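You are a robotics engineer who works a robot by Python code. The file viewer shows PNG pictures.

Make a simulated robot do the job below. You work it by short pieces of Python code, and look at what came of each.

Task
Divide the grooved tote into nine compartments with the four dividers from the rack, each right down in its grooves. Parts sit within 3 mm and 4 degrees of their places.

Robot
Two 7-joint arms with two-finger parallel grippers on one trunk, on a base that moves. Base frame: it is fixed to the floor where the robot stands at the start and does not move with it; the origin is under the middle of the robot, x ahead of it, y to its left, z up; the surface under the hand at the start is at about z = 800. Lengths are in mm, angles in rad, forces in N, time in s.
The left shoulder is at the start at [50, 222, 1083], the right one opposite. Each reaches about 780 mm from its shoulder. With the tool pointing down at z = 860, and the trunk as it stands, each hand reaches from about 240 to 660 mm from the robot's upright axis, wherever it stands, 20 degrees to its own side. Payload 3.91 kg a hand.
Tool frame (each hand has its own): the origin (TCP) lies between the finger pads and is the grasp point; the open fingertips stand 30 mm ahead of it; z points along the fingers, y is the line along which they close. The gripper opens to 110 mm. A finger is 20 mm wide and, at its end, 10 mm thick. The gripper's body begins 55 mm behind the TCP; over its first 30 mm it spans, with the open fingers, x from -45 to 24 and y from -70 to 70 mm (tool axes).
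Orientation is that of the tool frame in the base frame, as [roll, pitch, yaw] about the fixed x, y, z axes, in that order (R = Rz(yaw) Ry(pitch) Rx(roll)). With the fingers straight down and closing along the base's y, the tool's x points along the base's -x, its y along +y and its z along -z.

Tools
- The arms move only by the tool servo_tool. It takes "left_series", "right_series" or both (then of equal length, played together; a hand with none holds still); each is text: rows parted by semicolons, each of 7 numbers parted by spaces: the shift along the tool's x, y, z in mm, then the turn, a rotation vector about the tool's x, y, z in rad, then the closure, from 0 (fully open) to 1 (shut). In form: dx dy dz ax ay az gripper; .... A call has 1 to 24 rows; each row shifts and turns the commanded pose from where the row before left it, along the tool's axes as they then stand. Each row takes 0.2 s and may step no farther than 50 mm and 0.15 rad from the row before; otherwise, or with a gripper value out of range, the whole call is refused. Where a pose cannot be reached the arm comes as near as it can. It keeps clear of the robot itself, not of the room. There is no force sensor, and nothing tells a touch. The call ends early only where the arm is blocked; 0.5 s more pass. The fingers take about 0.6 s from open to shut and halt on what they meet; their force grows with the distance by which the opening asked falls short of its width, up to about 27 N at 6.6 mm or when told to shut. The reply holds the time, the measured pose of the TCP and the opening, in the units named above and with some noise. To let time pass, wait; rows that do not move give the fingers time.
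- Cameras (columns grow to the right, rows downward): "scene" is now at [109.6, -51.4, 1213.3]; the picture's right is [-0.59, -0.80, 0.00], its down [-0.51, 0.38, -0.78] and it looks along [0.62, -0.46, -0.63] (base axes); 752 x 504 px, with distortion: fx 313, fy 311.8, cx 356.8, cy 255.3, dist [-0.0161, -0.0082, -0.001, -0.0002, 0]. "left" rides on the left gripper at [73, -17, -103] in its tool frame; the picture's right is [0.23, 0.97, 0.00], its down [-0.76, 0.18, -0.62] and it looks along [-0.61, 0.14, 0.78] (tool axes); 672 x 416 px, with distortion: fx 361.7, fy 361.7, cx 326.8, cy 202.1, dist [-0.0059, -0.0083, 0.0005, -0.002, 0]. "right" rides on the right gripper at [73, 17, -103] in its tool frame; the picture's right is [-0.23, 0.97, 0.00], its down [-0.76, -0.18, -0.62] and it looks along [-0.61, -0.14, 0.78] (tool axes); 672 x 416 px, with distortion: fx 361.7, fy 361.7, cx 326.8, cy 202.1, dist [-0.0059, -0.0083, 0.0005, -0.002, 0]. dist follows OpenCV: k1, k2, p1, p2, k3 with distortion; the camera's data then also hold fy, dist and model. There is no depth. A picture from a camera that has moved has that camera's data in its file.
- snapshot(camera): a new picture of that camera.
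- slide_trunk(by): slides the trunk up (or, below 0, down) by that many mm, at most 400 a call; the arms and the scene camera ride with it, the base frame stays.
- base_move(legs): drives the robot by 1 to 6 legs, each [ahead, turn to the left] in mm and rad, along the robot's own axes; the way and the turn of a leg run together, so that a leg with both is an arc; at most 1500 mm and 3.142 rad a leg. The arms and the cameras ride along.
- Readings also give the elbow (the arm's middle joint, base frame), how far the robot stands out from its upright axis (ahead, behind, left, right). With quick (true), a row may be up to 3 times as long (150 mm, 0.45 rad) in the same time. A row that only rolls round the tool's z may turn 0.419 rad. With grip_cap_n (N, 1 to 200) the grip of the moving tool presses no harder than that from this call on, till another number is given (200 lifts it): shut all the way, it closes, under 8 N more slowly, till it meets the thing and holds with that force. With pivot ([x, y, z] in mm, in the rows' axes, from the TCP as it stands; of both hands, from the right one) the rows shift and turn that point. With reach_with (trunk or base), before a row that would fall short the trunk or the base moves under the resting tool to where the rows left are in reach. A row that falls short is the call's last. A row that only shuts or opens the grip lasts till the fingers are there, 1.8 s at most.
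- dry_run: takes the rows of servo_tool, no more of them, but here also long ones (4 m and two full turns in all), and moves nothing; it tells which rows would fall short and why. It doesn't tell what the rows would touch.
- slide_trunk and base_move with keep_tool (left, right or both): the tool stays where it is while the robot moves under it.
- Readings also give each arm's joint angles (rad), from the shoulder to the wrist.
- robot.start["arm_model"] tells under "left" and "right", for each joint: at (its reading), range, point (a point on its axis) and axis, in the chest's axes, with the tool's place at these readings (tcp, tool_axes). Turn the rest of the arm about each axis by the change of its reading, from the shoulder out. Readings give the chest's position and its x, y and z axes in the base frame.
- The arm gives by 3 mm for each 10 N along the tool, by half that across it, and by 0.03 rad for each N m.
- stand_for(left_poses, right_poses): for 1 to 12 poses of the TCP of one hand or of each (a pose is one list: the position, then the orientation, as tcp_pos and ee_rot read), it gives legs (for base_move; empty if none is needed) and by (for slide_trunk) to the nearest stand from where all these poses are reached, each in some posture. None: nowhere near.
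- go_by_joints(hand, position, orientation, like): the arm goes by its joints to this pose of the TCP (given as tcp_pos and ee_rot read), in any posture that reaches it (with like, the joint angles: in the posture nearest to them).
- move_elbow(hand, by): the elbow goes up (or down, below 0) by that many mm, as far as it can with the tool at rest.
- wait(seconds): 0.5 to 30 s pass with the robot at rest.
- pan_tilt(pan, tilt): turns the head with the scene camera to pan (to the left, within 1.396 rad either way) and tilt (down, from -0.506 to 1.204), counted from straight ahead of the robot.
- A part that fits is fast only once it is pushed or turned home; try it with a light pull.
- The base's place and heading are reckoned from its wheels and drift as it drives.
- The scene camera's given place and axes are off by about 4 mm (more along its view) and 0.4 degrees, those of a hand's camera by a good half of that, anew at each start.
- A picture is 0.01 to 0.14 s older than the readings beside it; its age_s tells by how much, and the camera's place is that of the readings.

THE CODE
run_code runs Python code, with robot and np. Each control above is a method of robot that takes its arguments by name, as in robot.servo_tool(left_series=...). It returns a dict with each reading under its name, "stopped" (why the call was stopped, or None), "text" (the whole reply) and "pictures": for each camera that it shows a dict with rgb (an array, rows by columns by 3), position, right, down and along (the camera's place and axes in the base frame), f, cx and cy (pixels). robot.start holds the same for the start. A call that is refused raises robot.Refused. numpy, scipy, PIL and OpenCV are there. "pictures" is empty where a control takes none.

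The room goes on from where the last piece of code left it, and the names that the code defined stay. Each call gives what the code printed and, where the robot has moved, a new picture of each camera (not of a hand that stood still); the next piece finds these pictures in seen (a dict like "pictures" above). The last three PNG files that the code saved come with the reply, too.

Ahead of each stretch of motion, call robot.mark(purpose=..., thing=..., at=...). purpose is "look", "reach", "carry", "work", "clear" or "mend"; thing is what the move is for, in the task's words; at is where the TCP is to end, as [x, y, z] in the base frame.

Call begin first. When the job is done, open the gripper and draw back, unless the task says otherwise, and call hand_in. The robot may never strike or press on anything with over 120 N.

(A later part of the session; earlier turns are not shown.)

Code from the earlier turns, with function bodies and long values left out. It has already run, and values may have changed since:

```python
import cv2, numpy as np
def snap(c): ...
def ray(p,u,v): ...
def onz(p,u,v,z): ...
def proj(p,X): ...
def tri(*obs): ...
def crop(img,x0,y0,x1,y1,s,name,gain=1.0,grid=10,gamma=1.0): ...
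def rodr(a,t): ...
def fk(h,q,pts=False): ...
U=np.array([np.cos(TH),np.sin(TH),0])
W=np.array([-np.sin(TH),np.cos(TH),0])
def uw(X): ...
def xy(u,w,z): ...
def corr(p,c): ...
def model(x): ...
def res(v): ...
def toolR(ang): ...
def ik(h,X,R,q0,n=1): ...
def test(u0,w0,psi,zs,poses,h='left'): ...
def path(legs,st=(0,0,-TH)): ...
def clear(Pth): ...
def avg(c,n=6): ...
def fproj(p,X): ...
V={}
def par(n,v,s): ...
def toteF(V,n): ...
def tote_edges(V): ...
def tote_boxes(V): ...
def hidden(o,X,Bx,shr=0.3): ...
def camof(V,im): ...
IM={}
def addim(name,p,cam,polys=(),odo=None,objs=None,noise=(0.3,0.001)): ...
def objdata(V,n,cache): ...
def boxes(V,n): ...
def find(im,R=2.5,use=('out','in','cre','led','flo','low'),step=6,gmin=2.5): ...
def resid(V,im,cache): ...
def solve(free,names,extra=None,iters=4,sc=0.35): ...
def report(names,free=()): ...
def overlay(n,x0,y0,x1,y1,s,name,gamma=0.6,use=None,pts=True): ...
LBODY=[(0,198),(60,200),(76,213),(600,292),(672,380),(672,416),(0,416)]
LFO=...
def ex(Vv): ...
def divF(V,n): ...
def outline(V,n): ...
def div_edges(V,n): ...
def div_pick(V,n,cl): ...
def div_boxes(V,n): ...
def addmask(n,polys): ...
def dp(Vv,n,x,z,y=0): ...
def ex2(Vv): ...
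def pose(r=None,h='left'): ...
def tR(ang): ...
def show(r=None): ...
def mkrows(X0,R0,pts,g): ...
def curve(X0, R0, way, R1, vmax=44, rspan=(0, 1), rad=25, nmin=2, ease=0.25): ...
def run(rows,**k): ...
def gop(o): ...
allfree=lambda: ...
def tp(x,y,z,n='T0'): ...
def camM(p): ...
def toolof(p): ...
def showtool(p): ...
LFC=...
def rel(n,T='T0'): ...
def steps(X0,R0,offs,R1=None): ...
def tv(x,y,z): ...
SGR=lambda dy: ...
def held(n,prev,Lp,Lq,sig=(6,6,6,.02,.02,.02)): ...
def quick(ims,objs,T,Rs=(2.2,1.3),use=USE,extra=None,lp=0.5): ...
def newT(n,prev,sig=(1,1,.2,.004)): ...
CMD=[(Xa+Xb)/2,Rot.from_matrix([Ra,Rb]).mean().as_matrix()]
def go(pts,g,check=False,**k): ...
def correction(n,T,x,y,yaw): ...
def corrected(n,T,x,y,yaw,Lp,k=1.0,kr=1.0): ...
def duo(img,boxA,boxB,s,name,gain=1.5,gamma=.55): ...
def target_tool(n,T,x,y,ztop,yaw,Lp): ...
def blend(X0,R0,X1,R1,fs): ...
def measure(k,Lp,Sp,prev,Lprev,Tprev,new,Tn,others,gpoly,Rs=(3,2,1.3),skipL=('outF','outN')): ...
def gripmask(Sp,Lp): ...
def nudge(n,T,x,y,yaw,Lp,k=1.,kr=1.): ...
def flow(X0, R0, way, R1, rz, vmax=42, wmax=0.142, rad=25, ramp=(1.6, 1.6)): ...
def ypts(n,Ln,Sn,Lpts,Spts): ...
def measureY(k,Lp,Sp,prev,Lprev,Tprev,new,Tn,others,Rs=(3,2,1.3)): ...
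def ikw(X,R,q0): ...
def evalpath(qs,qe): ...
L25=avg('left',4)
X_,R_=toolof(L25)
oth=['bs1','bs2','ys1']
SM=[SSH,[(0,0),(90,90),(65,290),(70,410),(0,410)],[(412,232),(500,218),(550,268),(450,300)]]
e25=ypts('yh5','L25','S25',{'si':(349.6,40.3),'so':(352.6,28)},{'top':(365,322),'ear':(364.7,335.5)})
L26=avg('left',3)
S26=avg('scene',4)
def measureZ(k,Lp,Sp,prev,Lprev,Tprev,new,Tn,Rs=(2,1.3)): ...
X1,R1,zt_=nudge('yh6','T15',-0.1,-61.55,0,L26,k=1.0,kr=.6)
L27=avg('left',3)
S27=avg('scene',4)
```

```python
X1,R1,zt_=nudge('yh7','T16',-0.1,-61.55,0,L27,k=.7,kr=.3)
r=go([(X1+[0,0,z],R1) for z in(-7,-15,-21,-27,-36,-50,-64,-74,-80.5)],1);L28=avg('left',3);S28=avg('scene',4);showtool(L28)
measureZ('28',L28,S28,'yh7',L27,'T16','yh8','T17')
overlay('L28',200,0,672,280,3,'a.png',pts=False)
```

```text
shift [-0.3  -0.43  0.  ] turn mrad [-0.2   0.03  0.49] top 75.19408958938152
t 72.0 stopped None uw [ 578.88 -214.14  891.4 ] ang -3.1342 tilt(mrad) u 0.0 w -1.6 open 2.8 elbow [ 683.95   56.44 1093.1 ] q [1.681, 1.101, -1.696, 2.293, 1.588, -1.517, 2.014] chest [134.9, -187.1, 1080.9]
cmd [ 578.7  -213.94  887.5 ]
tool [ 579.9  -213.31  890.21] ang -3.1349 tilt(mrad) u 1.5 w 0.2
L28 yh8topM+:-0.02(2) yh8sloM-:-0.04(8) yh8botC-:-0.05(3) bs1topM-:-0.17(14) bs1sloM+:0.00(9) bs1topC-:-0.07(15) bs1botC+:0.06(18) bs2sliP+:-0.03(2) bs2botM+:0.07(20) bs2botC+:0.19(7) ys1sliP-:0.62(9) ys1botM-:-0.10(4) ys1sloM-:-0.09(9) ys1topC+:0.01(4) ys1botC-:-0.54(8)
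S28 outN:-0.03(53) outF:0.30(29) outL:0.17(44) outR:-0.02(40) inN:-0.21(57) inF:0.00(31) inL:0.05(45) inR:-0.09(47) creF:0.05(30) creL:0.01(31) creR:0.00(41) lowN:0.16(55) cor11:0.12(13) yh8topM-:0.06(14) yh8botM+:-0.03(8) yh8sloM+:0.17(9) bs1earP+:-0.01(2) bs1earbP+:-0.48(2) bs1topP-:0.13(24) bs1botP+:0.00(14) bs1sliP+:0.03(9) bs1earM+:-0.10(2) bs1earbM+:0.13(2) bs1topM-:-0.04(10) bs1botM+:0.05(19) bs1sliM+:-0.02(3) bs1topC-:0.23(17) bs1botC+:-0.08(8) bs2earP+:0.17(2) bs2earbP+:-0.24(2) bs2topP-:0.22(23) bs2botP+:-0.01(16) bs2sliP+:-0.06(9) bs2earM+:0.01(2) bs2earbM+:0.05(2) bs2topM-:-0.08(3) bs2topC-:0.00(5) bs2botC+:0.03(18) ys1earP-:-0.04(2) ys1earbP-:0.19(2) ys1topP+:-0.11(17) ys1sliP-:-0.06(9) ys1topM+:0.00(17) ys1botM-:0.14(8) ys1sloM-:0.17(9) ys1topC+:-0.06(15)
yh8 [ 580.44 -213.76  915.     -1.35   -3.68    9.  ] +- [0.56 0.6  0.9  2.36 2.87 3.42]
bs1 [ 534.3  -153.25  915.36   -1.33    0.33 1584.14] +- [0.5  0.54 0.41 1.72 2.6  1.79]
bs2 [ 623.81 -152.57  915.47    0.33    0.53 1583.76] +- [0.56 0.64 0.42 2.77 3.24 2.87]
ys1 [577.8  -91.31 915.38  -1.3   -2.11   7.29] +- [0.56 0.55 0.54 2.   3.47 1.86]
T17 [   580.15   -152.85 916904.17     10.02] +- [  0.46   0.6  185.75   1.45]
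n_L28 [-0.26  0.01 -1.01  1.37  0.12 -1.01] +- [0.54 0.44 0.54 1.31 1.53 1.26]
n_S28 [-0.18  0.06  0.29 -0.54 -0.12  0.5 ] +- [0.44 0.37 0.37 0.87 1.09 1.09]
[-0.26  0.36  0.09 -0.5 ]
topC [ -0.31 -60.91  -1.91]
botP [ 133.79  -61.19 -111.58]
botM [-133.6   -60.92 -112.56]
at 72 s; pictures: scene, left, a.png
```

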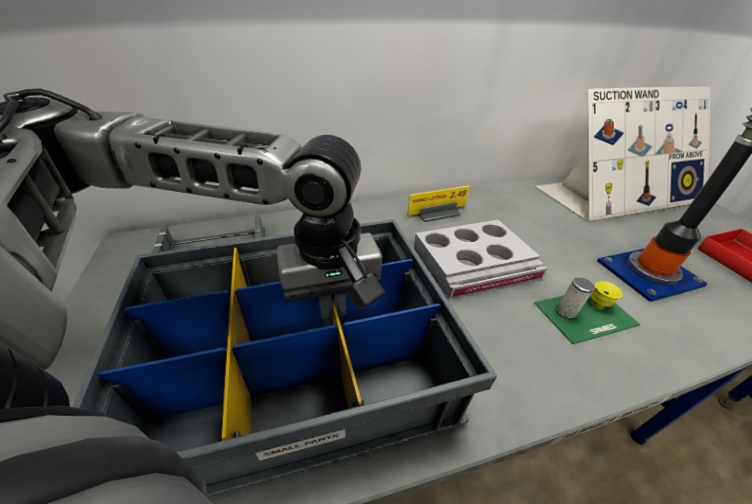

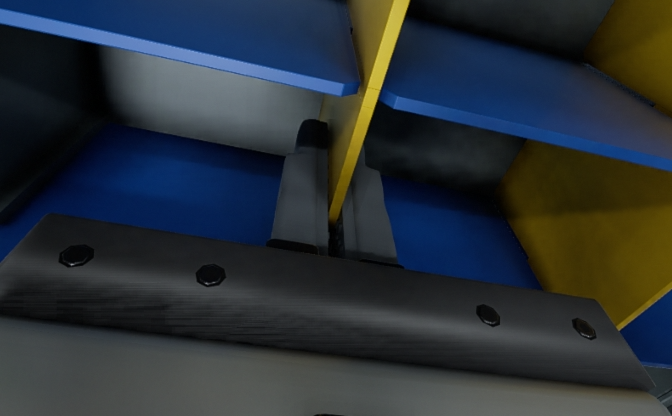

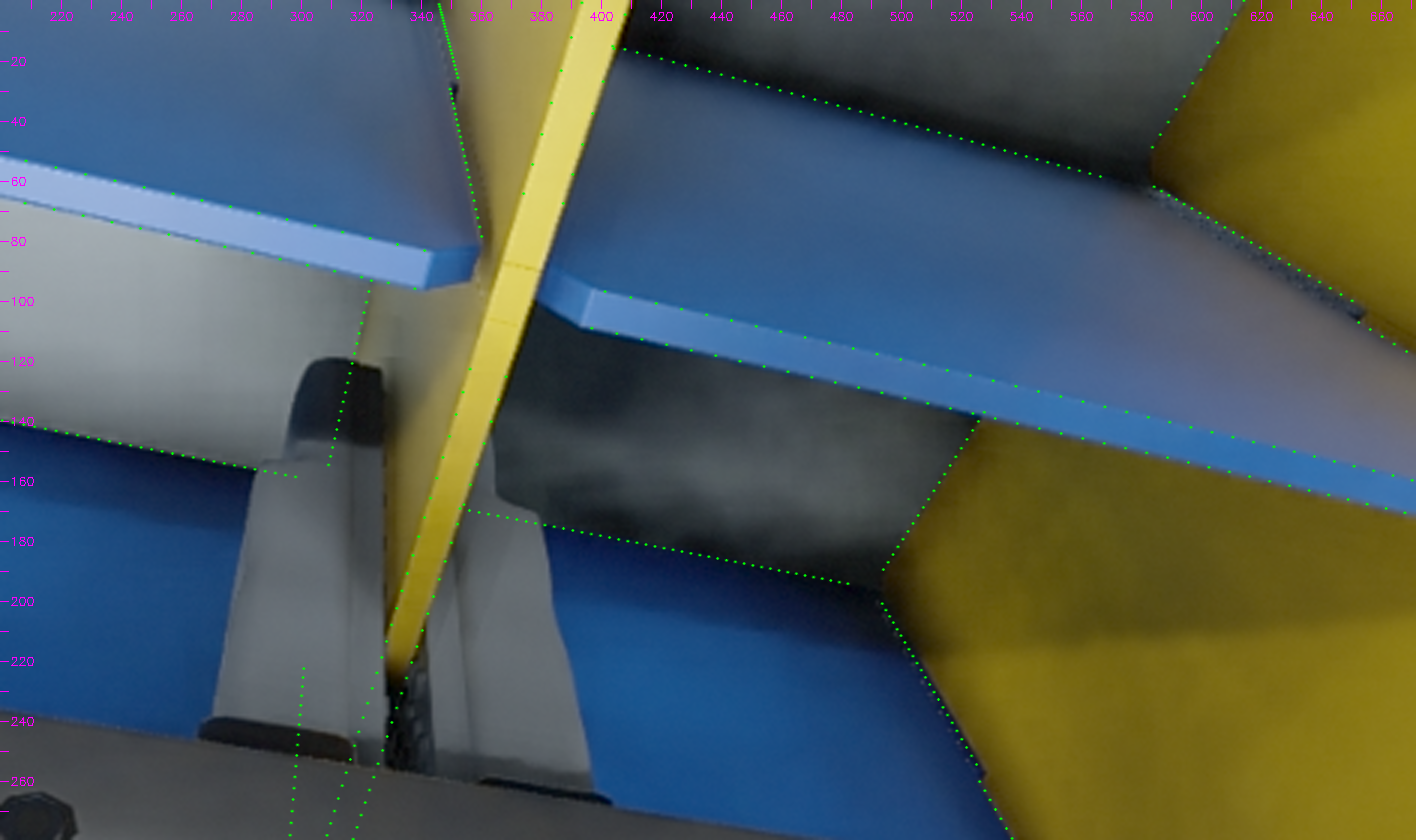

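```python
X0,R0_=CMD
robot.mark(purpose="clear",thing="second short divider",at=list(X0+[0,0,160]))
pts_=[(X0+[0,0,z],R0_) for z in(2,3,22,56,94,128,150,160)]
r=go(pts_,[gop(26)]*4+[gop(50),gop(80),0,0],check=True);L29=avg('left',4);S29=avg('scene',5);showtool(L29)
par('ys2',V['yh8'].copy(),[3,3,3,.01,.008,.01]);newT('T18','T17',(2,2,.3,.008));al4=['bs1','bs2','ys1','ys2']
addim('L29',L29,'left',[LBODY]+LFO,objs=['T18']+al4,noise=(.9,.002));IM['L29']['skip']={'outL','outR','outF'}
addim('S29',S29,'scene',SM+[[(220,0),(440,0),(440,236),(220,240)]],objs=['T18']+al4,noise=(.5,.0015))
quick(['L29','S29'],al4,'T18',Rs=(2.5,1.3))
for n_ in al4:print(n_);rel(n_,'T18')
crop(S29['rgb'],70,200,520,490,3,'a.png',gamma=.65);overlay('L29',0,0,672,300,2.2,'b.png',pts=False)
```

```text
every row is in reach
t 74.1 stopped None uw [ 578.79 -213.1  1047.3 ] ang -3.1322 tilt(mrad) u -0.9 w -5.6 open 109.8 elbow [ 677.62   46.08 1152.7 ] q [2.004, 1.03, -1.471, 2.133, 2.023, -1.833, 2.0] chest [136.4, -187.2, 1078.5]
cmd [ 578.7  -213.94 1047.5 ]
tool [ 578.34 -212.97 1045.66] ang -3.1347 tilt(mrad) u -2.1 w -4.6
L29 inF:-0.05(57) inL:-0.06(24) inR:-0.03(14) creF:-0.02(54) creL:-0.17(20) creR:-0.00(13) floF:-0.03(44) floL:-0.13(19) bs1topP-:-0.11(19) bs1botP+:0.26(9) bs1sliP+:-0.06(9) bs1topC-:0.09(18) bs2earP+:0.01(2) bs2earbP+:-0.04(2) bs2topP-:-0.07(20) bs2botP+:0.10(8) bs2sliP+:-0.39(6) bs2earM+:-0.07(2) bs2earbM+:-0.10(2) bs2topM-:0.20(18) bs2botM+:0.02(21) bs2sloM+:-0.01(9) bs2topC-:0.01(20) bs2botC+:-0.12(21) ys1earP-:-0.02(2) ys1earbP-:0.10(2) ys1topP+:-0.04(9) ys1botP-:0.09(4) ys1sliP-:-0.58(9) ys1topM+:-0.07(2) ys1sloM-:0.08(9) ys1topC+:0.02(15) ys1botC-:0.07(14) ys2earP-:-0.06(2) ys2earbP-:-0.59(2) ys2topP+:0.06(17) ys2botP-:-0.03(5) ys2sliP-:0.00(9) ys2topC+:-0.02(15) ys2botC-:0.10(11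)
S29 outN:0.03(53) outF:0.24(22) outL:0.29(44) outR:-0.03(29) inN:-0.10(57) inF:0.01(24) inL:0.11(45) inR:0.00(46) creF:0.02(50) creL:0.31(16) creR:0.06(45) lowN:0.16(53) cor-11:-0.08(5) cor11:0.03(13) bs1earP+:0.62(2) bs1earbP+:-0.43(2) bs1topP-:0.12(24) bs1botP+:-0.12(15) bs1sliP+:-0.02(9) bs1earM+:-0.28(2) bs1earbM+:0.15(2) bs1topM-:-0.08(24) bs1botM+:0.06(15) bs1sliM+:0.02(6) bs1topC-:0.15(21) bs1botC+:-0.43(10) bs2earP+:0.28(2) bs2earbP+:0.13(2) bs2topP-:0.01(24) bs2botP+:0.02(16) bs2sliP+:-0.00(9) bs2earM+:0.14(2) bs2earbM+:0.34(2) bs2topM-:-0.11(24) bs2botM+:0.02(20) bs2sliM+:0.41(8) bs2topC-:0.05(21) bs2botC+:0.02(21) ys1earP-:-0.13(2) ys1earbP-:-0.08(2) ys1topP+:-0.16(17) ys1sliP-:0.08(9) ys1topM+:0.06(17) ys1botM-:0.20(7) ys1sloM-:0.23(9) ys1topC+:-0.04(15) ys2earbP+:1.12(2) ys2topP-:-0.02(13) ys2sliP+:-0.30(9) ys2topM-:0.03(17) ys2botM+:0.08(8) ys2sloM+:0.15(9) ys2topC-:0.06(15)
bs1 [ 534.29 -153.21  915.02   -0.06    1.48 1583.56] +- [0.47 0.54 0.39 1.67 2.5  1.71]
bs2 [ 623.61 -152.78  915.42   -3.36   -1.43 1585.16] +- [0.47 0.57 0.35 1.48 1.94 1.56]
ys1 [578.25 -91.04 914.19  -1.08  -0.1    8.86] +- [0.57 0.56 0.5  1.72 3.71 1.93]
ys2 [ 580.34 -213.91  915.15   -1.96   -5.83   10.45] +- [1.19 0.54 1.   1.56 6.45 1.5 ]
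T18 [ 579.81 -152.86  916.83   10.55] +- [0.46 0.59 0.25 1.37]
n_L29 [ 0.05  1.03 -0.51  0.36 -2.07 -0.5 ] +- [0.55 0.47 0.37 1.05 1.22 1.12]
n_S29 [ 0.05  0.19  0.08 -0.59 -0.45  0.18] +- [0.44 0.37 0.38 0.79 1.07 1.08]
bs1
topC [-45.51   0.13  -1.81]
botP [ -45.91  182.99 -112.24]
botM [ -45.1  -183.05 -111.7 ]
bs2
topC [43.8  -0.38 -1.41]
botP [  43.47  182.8  -111.31]
botM [  44.87 -183.24 -111.83]
ys1
topC [-0.9  61.84 -2.63]
botP [ 132.8    61.49 -112.78]
botM [-134.58   61.94 -112.81]
ys2
topC [ -0.11 -61.05  -1.67]
botP [ 134.22  -61.28 -111.05]
botM [-133.16  -61.26 -112.61]
at 74 s; pictures: scene, left, a.png, b.png
```

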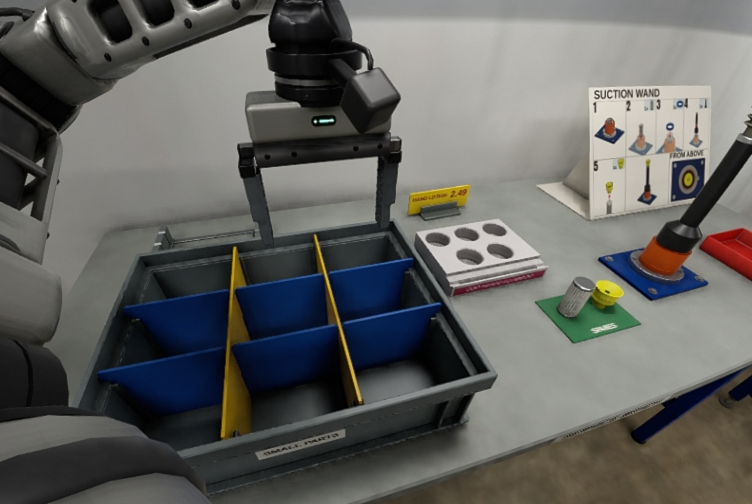

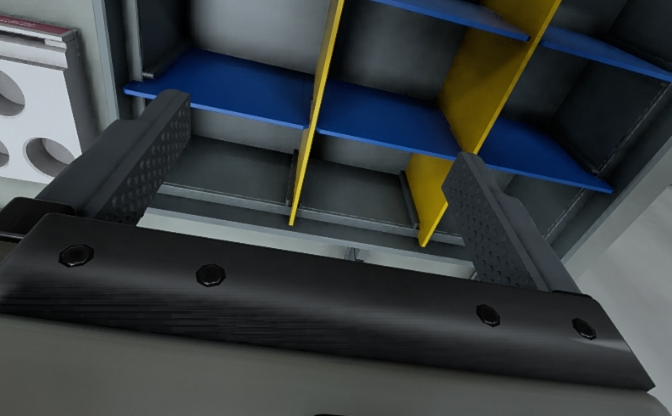

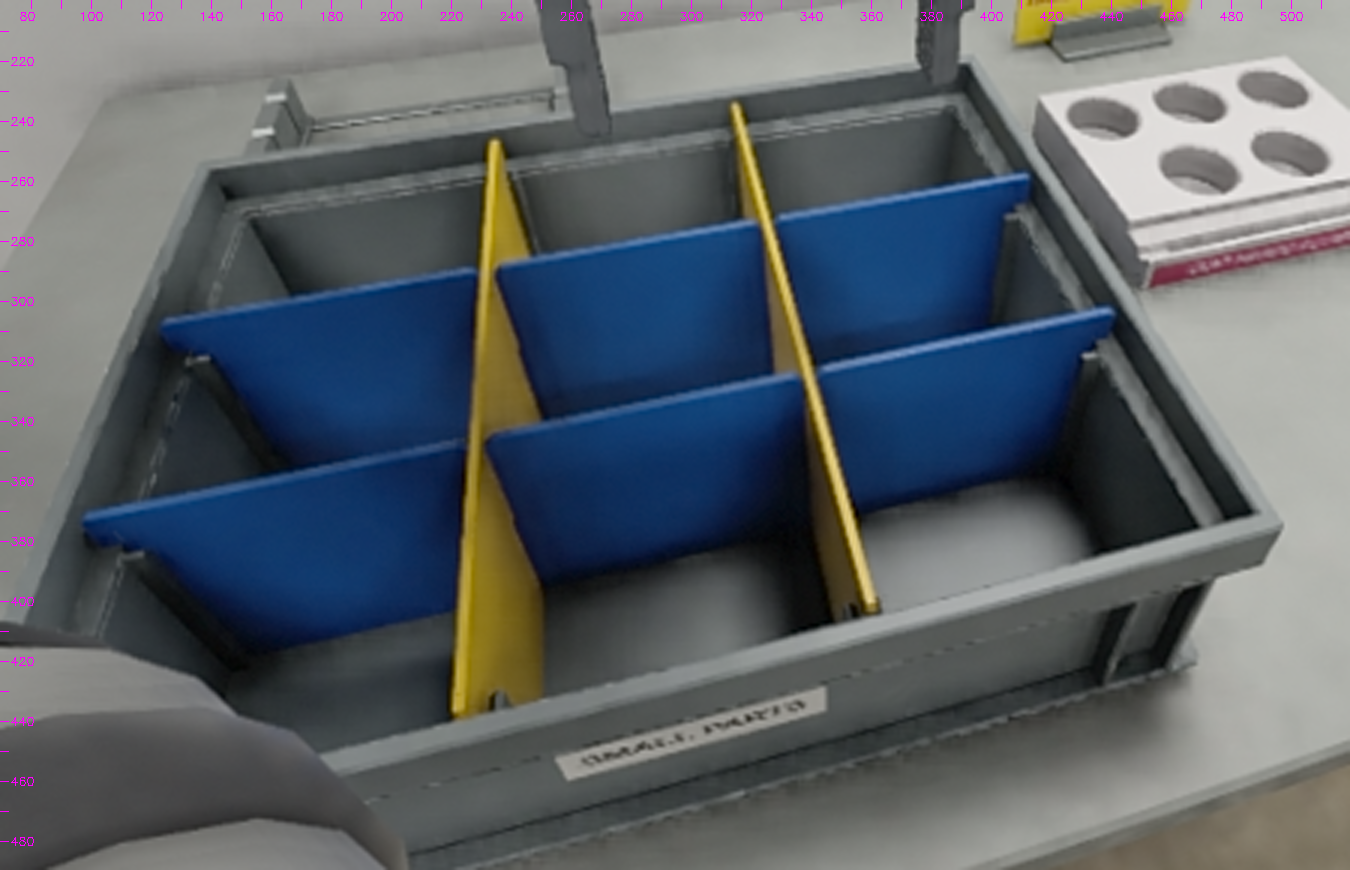

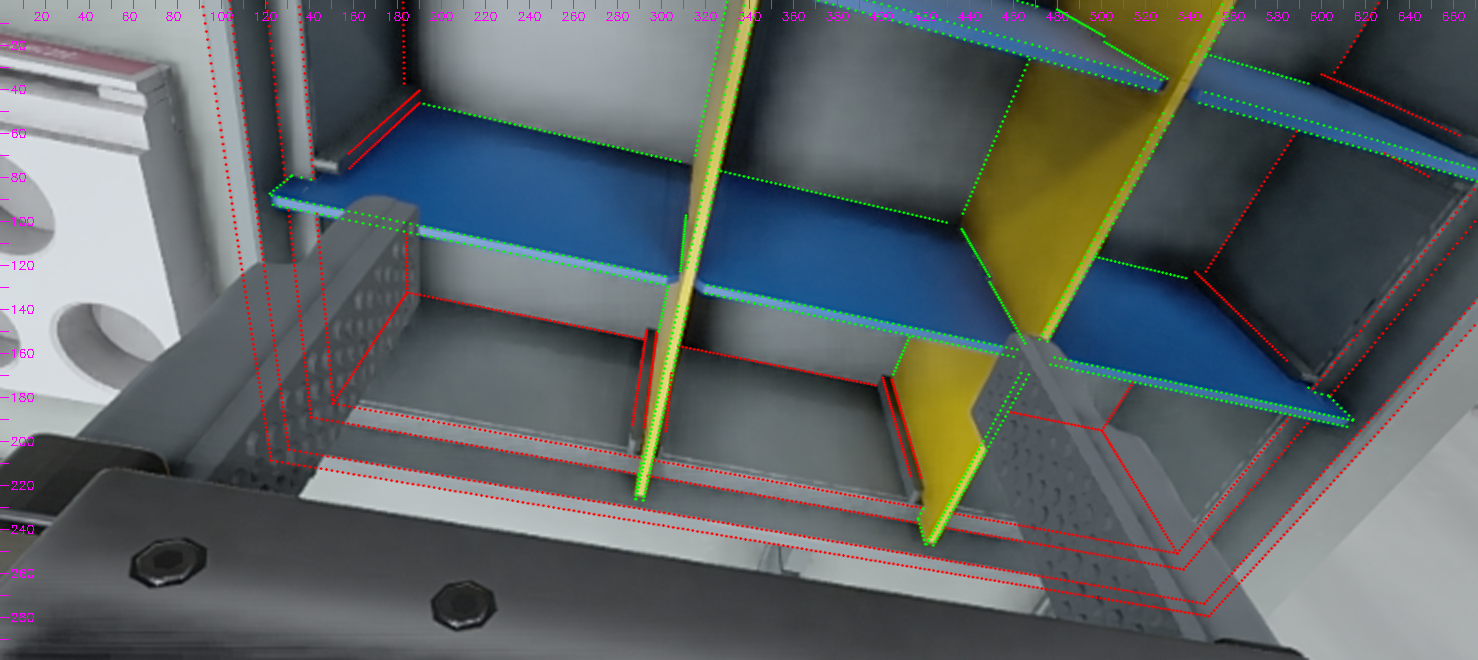

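Request:
hand_in()

```text
Handed in.
```

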